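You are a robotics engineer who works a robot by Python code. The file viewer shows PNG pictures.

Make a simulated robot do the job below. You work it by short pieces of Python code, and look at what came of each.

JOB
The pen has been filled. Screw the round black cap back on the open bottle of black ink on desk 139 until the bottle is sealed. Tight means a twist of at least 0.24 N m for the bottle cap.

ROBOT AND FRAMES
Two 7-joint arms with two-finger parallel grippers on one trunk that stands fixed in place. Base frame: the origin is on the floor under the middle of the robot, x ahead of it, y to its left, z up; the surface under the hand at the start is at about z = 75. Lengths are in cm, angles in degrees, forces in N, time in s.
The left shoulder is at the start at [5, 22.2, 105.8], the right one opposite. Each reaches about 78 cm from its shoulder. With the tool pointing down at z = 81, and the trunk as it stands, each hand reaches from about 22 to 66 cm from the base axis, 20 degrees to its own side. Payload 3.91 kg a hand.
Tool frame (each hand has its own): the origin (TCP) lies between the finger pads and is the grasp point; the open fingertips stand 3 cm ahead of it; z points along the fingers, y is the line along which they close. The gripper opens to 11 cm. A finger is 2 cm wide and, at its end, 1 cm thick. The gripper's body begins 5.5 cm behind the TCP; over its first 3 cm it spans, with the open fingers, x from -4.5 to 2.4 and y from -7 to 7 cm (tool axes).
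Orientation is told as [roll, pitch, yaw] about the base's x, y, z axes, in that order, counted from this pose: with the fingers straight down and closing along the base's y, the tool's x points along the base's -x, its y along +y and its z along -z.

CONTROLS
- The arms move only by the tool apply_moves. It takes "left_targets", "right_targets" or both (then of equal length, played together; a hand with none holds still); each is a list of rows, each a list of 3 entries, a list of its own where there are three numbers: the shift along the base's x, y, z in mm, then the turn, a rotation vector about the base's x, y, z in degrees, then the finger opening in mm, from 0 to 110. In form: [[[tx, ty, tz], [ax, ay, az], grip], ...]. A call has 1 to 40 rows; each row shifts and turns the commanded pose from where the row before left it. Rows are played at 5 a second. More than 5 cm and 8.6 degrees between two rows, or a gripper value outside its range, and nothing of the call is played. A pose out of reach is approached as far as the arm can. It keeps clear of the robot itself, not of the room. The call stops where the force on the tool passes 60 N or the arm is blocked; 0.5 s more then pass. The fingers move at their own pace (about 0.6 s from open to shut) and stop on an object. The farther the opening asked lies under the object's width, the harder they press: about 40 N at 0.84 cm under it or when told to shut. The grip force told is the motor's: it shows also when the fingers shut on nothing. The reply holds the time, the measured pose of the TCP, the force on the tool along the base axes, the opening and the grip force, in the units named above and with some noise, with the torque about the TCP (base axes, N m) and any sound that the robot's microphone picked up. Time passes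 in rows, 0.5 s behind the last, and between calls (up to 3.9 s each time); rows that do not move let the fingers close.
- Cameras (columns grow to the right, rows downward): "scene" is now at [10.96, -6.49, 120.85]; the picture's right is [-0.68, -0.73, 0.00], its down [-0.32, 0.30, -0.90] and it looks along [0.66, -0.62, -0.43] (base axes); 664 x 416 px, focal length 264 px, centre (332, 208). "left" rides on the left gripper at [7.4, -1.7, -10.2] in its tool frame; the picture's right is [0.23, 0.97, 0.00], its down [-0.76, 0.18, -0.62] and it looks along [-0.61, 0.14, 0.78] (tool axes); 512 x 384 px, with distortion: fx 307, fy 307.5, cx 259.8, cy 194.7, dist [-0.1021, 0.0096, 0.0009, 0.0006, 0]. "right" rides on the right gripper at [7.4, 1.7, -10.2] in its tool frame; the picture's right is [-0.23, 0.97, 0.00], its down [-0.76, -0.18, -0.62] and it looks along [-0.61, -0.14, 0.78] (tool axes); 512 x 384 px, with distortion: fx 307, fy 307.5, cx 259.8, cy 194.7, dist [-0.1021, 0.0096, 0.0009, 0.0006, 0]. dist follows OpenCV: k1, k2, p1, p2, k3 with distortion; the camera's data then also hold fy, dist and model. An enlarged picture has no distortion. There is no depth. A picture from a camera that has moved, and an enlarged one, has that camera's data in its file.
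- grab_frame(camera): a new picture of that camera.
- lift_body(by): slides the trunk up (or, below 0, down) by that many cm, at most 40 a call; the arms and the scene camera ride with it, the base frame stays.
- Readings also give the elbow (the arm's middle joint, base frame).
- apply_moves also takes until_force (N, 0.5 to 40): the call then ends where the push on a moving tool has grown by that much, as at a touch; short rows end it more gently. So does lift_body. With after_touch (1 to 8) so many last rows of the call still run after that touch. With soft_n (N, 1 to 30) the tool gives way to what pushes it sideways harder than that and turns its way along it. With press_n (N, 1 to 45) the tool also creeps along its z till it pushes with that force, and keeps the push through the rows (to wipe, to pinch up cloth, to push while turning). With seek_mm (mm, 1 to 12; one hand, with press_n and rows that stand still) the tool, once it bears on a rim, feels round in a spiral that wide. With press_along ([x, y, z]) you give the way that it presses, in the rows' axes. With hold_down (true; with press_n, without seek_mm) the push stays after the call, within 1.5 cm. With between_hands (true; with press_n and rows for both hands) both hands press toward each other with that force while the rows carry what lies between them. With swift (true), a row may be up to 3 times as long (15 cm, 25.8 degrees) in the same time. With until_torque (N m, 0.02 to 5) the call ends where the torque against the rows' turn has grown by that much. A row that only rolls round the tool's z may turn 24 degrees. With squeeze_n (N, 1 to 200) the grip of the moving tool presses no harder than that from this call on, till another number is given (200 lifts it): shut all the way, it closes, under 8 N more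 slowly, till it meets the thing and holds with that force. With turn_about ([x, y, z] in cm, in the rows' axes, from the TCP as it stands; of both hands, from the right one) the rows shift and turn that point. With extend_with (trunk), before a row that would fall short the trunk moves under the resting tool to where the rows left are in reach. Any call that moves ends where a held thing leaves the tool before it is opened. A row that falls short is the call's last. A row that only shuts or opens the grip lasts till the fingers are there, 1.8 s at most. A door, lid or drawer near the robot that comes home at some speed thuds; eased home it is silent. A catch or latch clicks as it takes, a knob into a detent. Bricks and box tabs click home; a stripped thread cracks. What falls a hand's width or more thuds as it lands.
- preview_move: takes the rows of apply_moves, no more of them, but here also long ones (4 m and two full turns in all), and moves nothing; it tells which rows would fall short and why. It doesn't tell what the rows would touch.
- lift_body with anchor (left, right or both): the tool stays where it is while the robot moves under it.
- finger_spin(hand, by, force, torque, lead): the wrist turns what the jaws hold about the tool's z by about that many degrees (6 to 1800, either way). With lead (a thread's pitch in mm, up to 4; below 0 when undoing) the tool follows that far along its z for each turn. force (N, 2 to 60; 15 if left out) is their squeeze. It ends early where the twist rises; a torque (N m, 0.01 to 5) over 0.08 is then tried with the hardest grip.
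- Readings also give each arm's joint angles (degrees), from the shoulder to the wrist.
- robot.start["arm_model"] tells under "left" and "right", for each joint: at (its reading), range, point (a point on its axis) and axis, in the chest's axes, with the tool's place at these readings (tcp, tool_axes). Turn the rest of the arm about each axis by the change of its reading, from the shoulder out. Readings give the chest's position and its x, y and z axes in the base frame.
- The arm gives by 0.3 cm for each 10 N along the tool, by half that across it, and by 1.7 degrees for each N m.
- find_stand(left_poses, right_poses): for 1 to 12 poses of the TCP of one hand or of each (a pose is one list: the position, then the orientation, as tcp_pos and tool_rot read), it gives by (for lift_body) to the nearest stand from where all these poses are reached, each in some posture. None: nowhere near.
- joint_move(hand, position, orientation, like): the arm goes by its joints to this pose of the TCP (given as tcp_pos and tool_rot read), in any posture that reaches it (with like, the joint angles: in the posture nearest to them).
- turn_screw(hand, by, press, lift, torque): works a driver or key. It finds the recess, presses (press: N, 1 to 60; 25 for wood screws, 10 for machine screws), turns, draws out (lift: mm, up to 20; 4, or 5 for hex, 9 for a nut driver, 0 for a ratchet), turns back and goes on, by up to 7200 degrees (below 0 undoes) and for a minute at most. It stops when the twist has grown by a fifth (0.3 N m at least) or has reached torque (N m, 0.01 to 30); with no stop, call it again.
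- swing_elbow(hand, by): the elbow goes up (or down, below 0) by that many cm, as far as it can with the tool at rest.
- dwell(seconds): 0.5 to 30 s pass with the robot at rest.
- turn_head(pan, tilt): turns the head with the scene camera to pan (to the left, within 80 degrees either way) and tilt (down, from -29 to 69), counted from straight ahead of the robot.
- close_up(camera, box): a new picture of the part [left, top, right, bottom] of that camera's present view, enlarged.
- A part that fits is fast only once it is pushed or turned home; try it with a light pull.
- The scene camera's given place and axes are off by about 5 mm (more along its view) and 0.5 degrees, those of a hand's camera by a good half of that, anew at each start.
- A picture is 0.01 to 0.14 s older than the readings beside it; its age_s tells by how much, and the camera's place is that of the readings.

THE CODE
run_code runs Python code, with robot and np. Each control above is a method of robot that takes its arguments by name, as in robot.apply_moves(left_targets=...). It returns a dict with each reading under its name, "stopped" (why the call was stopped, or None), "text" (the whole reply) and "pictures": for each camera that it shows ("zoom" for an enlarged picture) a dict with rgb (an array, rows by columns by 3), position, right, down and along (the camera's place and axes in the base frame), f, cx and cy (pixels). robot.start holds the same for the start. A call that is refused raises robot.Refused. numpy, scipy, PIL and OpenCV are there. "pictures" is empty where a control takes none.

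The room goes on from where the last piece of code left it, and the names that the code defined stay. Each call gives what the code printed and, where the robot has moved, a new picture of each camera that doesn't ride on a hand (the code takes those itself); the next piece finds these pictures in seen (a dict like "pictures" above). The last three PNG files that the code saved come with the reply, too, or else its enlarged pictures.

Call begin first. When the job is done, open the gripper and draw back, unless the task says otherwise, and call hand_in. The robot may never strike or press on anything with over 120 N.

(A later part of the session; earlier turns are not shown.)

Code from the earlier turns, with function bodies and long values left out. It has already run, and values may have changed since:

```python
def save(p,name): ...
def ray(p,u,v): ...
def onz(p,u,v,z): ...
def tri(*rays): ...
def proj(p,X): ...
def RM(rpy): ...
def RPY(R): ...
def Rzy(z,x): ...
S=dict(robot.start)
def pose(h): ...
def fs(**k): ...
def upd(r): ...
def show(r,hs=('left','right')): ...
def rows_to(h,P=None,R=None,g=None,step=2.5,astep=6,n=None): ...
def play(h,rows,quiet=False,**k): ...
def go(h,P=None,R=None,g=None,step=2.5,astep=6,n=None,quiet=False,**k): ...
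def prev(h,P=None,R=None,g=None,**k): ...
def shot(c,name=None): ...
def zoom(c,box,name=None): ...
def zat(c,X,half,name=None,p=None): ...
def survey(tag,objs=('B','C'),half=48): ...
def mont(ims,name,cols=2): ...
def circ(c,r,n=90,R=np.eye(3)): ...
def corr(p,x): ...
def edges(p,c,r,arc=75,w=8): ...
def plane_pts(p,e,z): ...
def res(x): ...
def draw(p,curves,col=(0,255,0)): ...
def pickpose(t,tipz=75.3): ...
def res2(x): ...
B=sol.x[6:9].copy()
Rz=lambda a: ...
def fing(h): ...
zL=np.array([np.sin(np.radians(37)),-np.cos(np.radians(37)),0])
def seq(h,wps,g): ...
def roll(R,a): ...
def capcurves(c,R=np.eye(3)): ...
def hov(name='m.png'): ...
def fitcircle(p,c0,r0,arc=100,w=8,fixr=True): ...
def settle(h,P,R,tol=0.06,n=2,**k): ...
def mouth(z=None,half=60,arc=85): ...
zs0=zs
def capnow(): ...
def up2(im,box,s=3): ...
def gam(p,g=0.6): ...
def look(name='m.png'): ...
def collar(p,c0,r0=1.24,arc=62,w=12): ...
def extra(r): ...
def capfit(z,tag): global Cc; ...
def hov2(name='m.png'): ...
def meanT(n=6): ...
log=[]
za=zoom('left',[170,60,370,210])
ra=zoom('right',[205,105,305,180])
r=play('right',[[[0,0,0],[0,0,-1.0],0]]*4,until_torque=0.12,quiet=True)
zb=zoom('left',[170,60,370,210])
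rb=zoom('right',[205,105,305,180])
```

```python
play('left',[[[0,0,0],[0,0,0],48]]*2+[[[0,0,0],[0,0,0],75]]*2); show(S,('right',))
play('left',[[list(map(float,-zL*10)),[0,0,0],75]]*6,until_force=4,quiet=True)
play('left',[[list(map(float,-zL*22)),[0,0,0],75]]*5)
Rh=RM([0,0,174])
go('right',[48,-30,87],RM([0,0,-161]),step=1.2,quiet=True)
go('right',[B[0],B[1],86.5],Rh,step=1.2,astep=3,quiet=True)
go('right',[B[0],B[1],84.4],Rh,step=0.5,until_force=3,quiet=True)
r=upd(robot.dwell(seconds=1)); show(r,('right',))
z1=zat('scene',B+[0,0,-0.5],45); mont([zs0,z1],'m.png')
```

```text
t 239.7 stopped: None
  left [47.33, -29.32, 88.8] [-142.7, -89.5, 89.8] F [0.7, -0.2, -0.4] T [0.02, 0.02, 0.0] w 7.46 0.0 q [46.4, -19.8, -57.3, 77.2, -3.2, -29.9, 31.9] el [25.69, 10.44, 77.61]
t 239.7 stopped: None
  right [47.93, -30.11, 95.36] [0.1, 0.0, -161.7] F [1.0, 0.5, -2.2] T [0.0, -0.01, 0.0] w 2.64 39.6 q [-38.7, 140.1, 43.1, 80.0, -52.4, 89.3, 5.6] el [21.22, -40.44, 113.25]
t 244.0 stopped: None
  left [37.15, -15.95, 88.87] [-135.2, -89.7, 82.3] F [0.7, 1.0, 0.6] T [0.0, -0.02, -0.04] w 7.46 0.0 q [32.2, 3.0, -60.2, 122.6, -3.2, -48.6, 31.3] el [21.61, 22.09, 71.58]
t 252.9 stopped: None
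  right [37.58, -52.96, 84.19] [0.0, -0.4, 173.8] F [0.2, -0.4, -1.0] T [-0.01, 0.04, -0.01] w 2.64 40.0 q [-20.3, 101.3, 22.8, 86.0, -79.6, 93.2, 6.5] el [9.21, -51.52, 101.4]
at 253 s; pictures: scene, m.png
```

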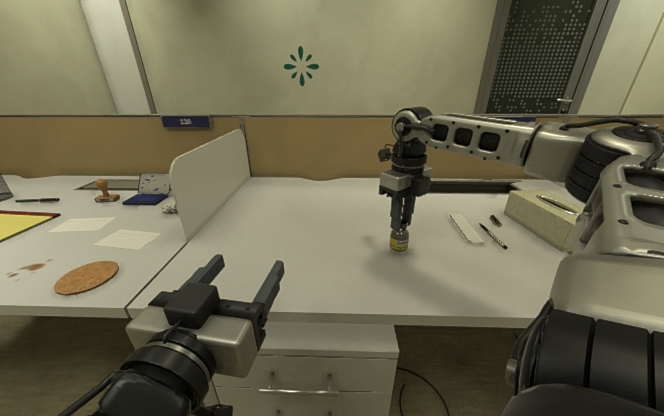

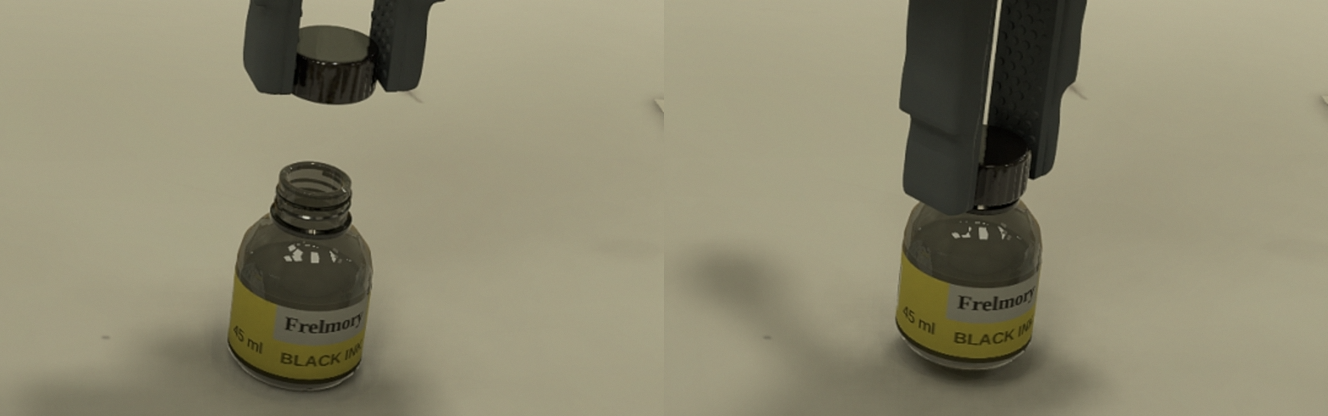

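```python
r=play('right',[[[0,0,-0.8],[0,0,0],0]]*18,until_force=3)
r=upd(robot.dwell(seconds=1)); show(r,('right',))
if r['right_tcp_pos'][2]<83.75:
    play('right',[[[0,0,0],[0,0,0],33]]*2+[[[0,0,0],[0,0,0],60]]*2,quiet=True)
    play('right',[[[0,0,8],[0,0,0],60]]*5,quiet=True); upd(robot.dwell(seconds=0.5))
    zr_=zat('right',[B[0],B[1],80.5],60)
    play('right',[[[0,0,20],[0,0,0],90]]*6)
    r=upd(robot.dwell(seconds=1)); extra(r)
    z1=zat('scene',B+[0,0,-0.5],45); z2=zat('scene',B+[0,0,-0.8],16); mont([zs0,z1,gam(z2,.7),gam(zr_,.8)],'m.png')
```

```text
t 256.2 stopped: stopped in row 14 (right hand): the force on the tool changed by as much as was asked; the commanded pose now lies on the row's line, as far along as the tool got
  right [37.6, -53.09, 83.48] [0.1, -0.3, 174.0] F [0.0, -0.1, -0.4] T [0.02, -0.04, 0.02] w 2.64 39.6 q [-20.7, 100.8, 22.2, 86.3, -80.0, 92.1, 6.6] el [8.86, -51.48, 101.54]
t 257.2 stopped: None
  right [37.6, -53.09, 83.48] [0.1, -0.3, 174.0] F [-0.3, -0.3, 0.4] T [0.01, -0.01, 0.01] w 2.64 39.6 q [-20.7, 100.8, 22.2, 86.3, -80.0, 92.1, 6.6] el [8.86, -51.48, 101.54]
t 262.1 stopped: None
  right [37.57, -53.01, 99.4] [0.0, -0.3, 174.0] F [-0.4, 1.0, 0.0] T [0.01, 0.01, 0.01] w 8.94 0.0 q [-15.2, 117.5, 25.8, 70.8, -67.0, 106.3, 0.0] el [10.55, -47.96, 109.58]
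[]
at 263 s; pictures: scene, m.png
```

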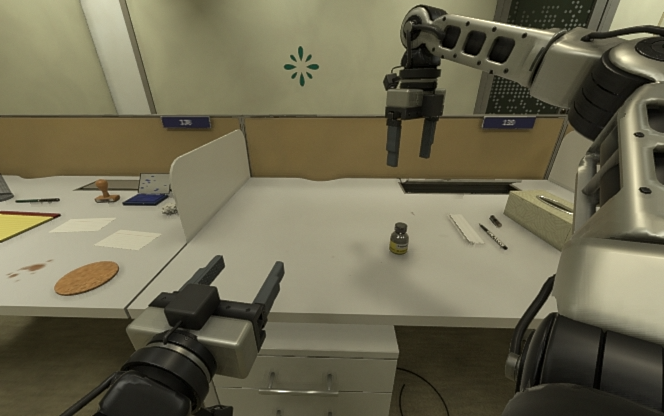

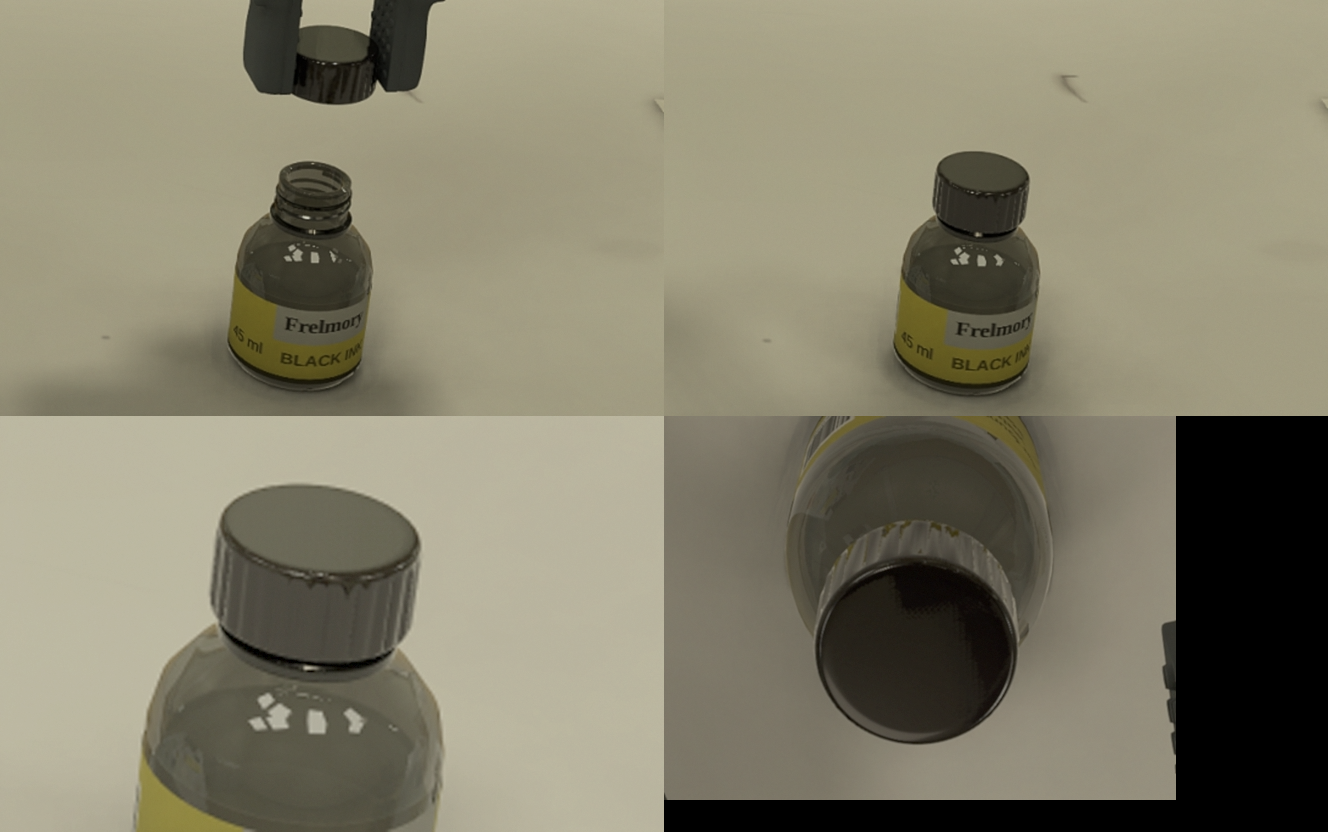

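```python
go('right',[33,-40,103],RM([0,0,-170]),g=100,step=2)
r=upd(robot.dwell(seconds=1)); show(r)
zoom('scene',[350,180,600,300],'z.png');
```

```text
t 265.1 stopped: None
  right [33.03, -40.11, 103.11] [0.4, 0.1, -169.8] F [-0.5, -0.4, -0.5] T [0.05, 0.0, 0.01] w 10.04 0.0 q [2.6, 125.0, 19.1, 96.1, -51.9, 104.2, 6.1] el [6.39, -46.36, 113.63]
t 266.1 stopped: None
  left [37.15, -15.96, 88.87] [-144.2, -89.5, 91.3] F [-0.5, -0.3, 0.8] T [-0.01, -0.01, 0.04] w 7.46 0.1 q [32.0, 3.1, -60.2, 122.5, -3.3, -48.2, 31.4] el [21.77, 22.18, 71.24]
  right [33.04, -40.13, 103.09] [0.3, 0.1, -169.8] F [-0.2, -0.8, -0.3] T [0.04, 0.01, 0.02] w 10.04 0.0 q [2.6, 124.9, 19.0, 96.0, -51.9, 104.2, 6.0] el [6.09, -46.29, 113.65]
at 266 s; pictures: scene, z.png
```

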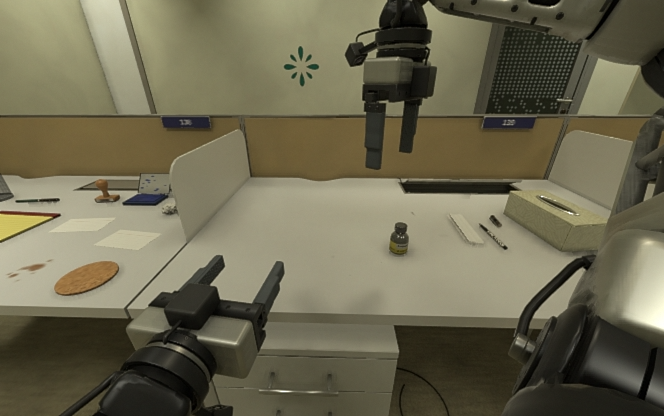

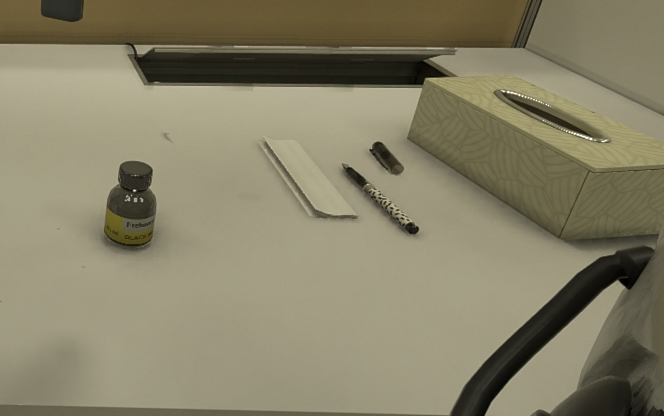

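Request:
hand_in()

```text
Handed in.
```

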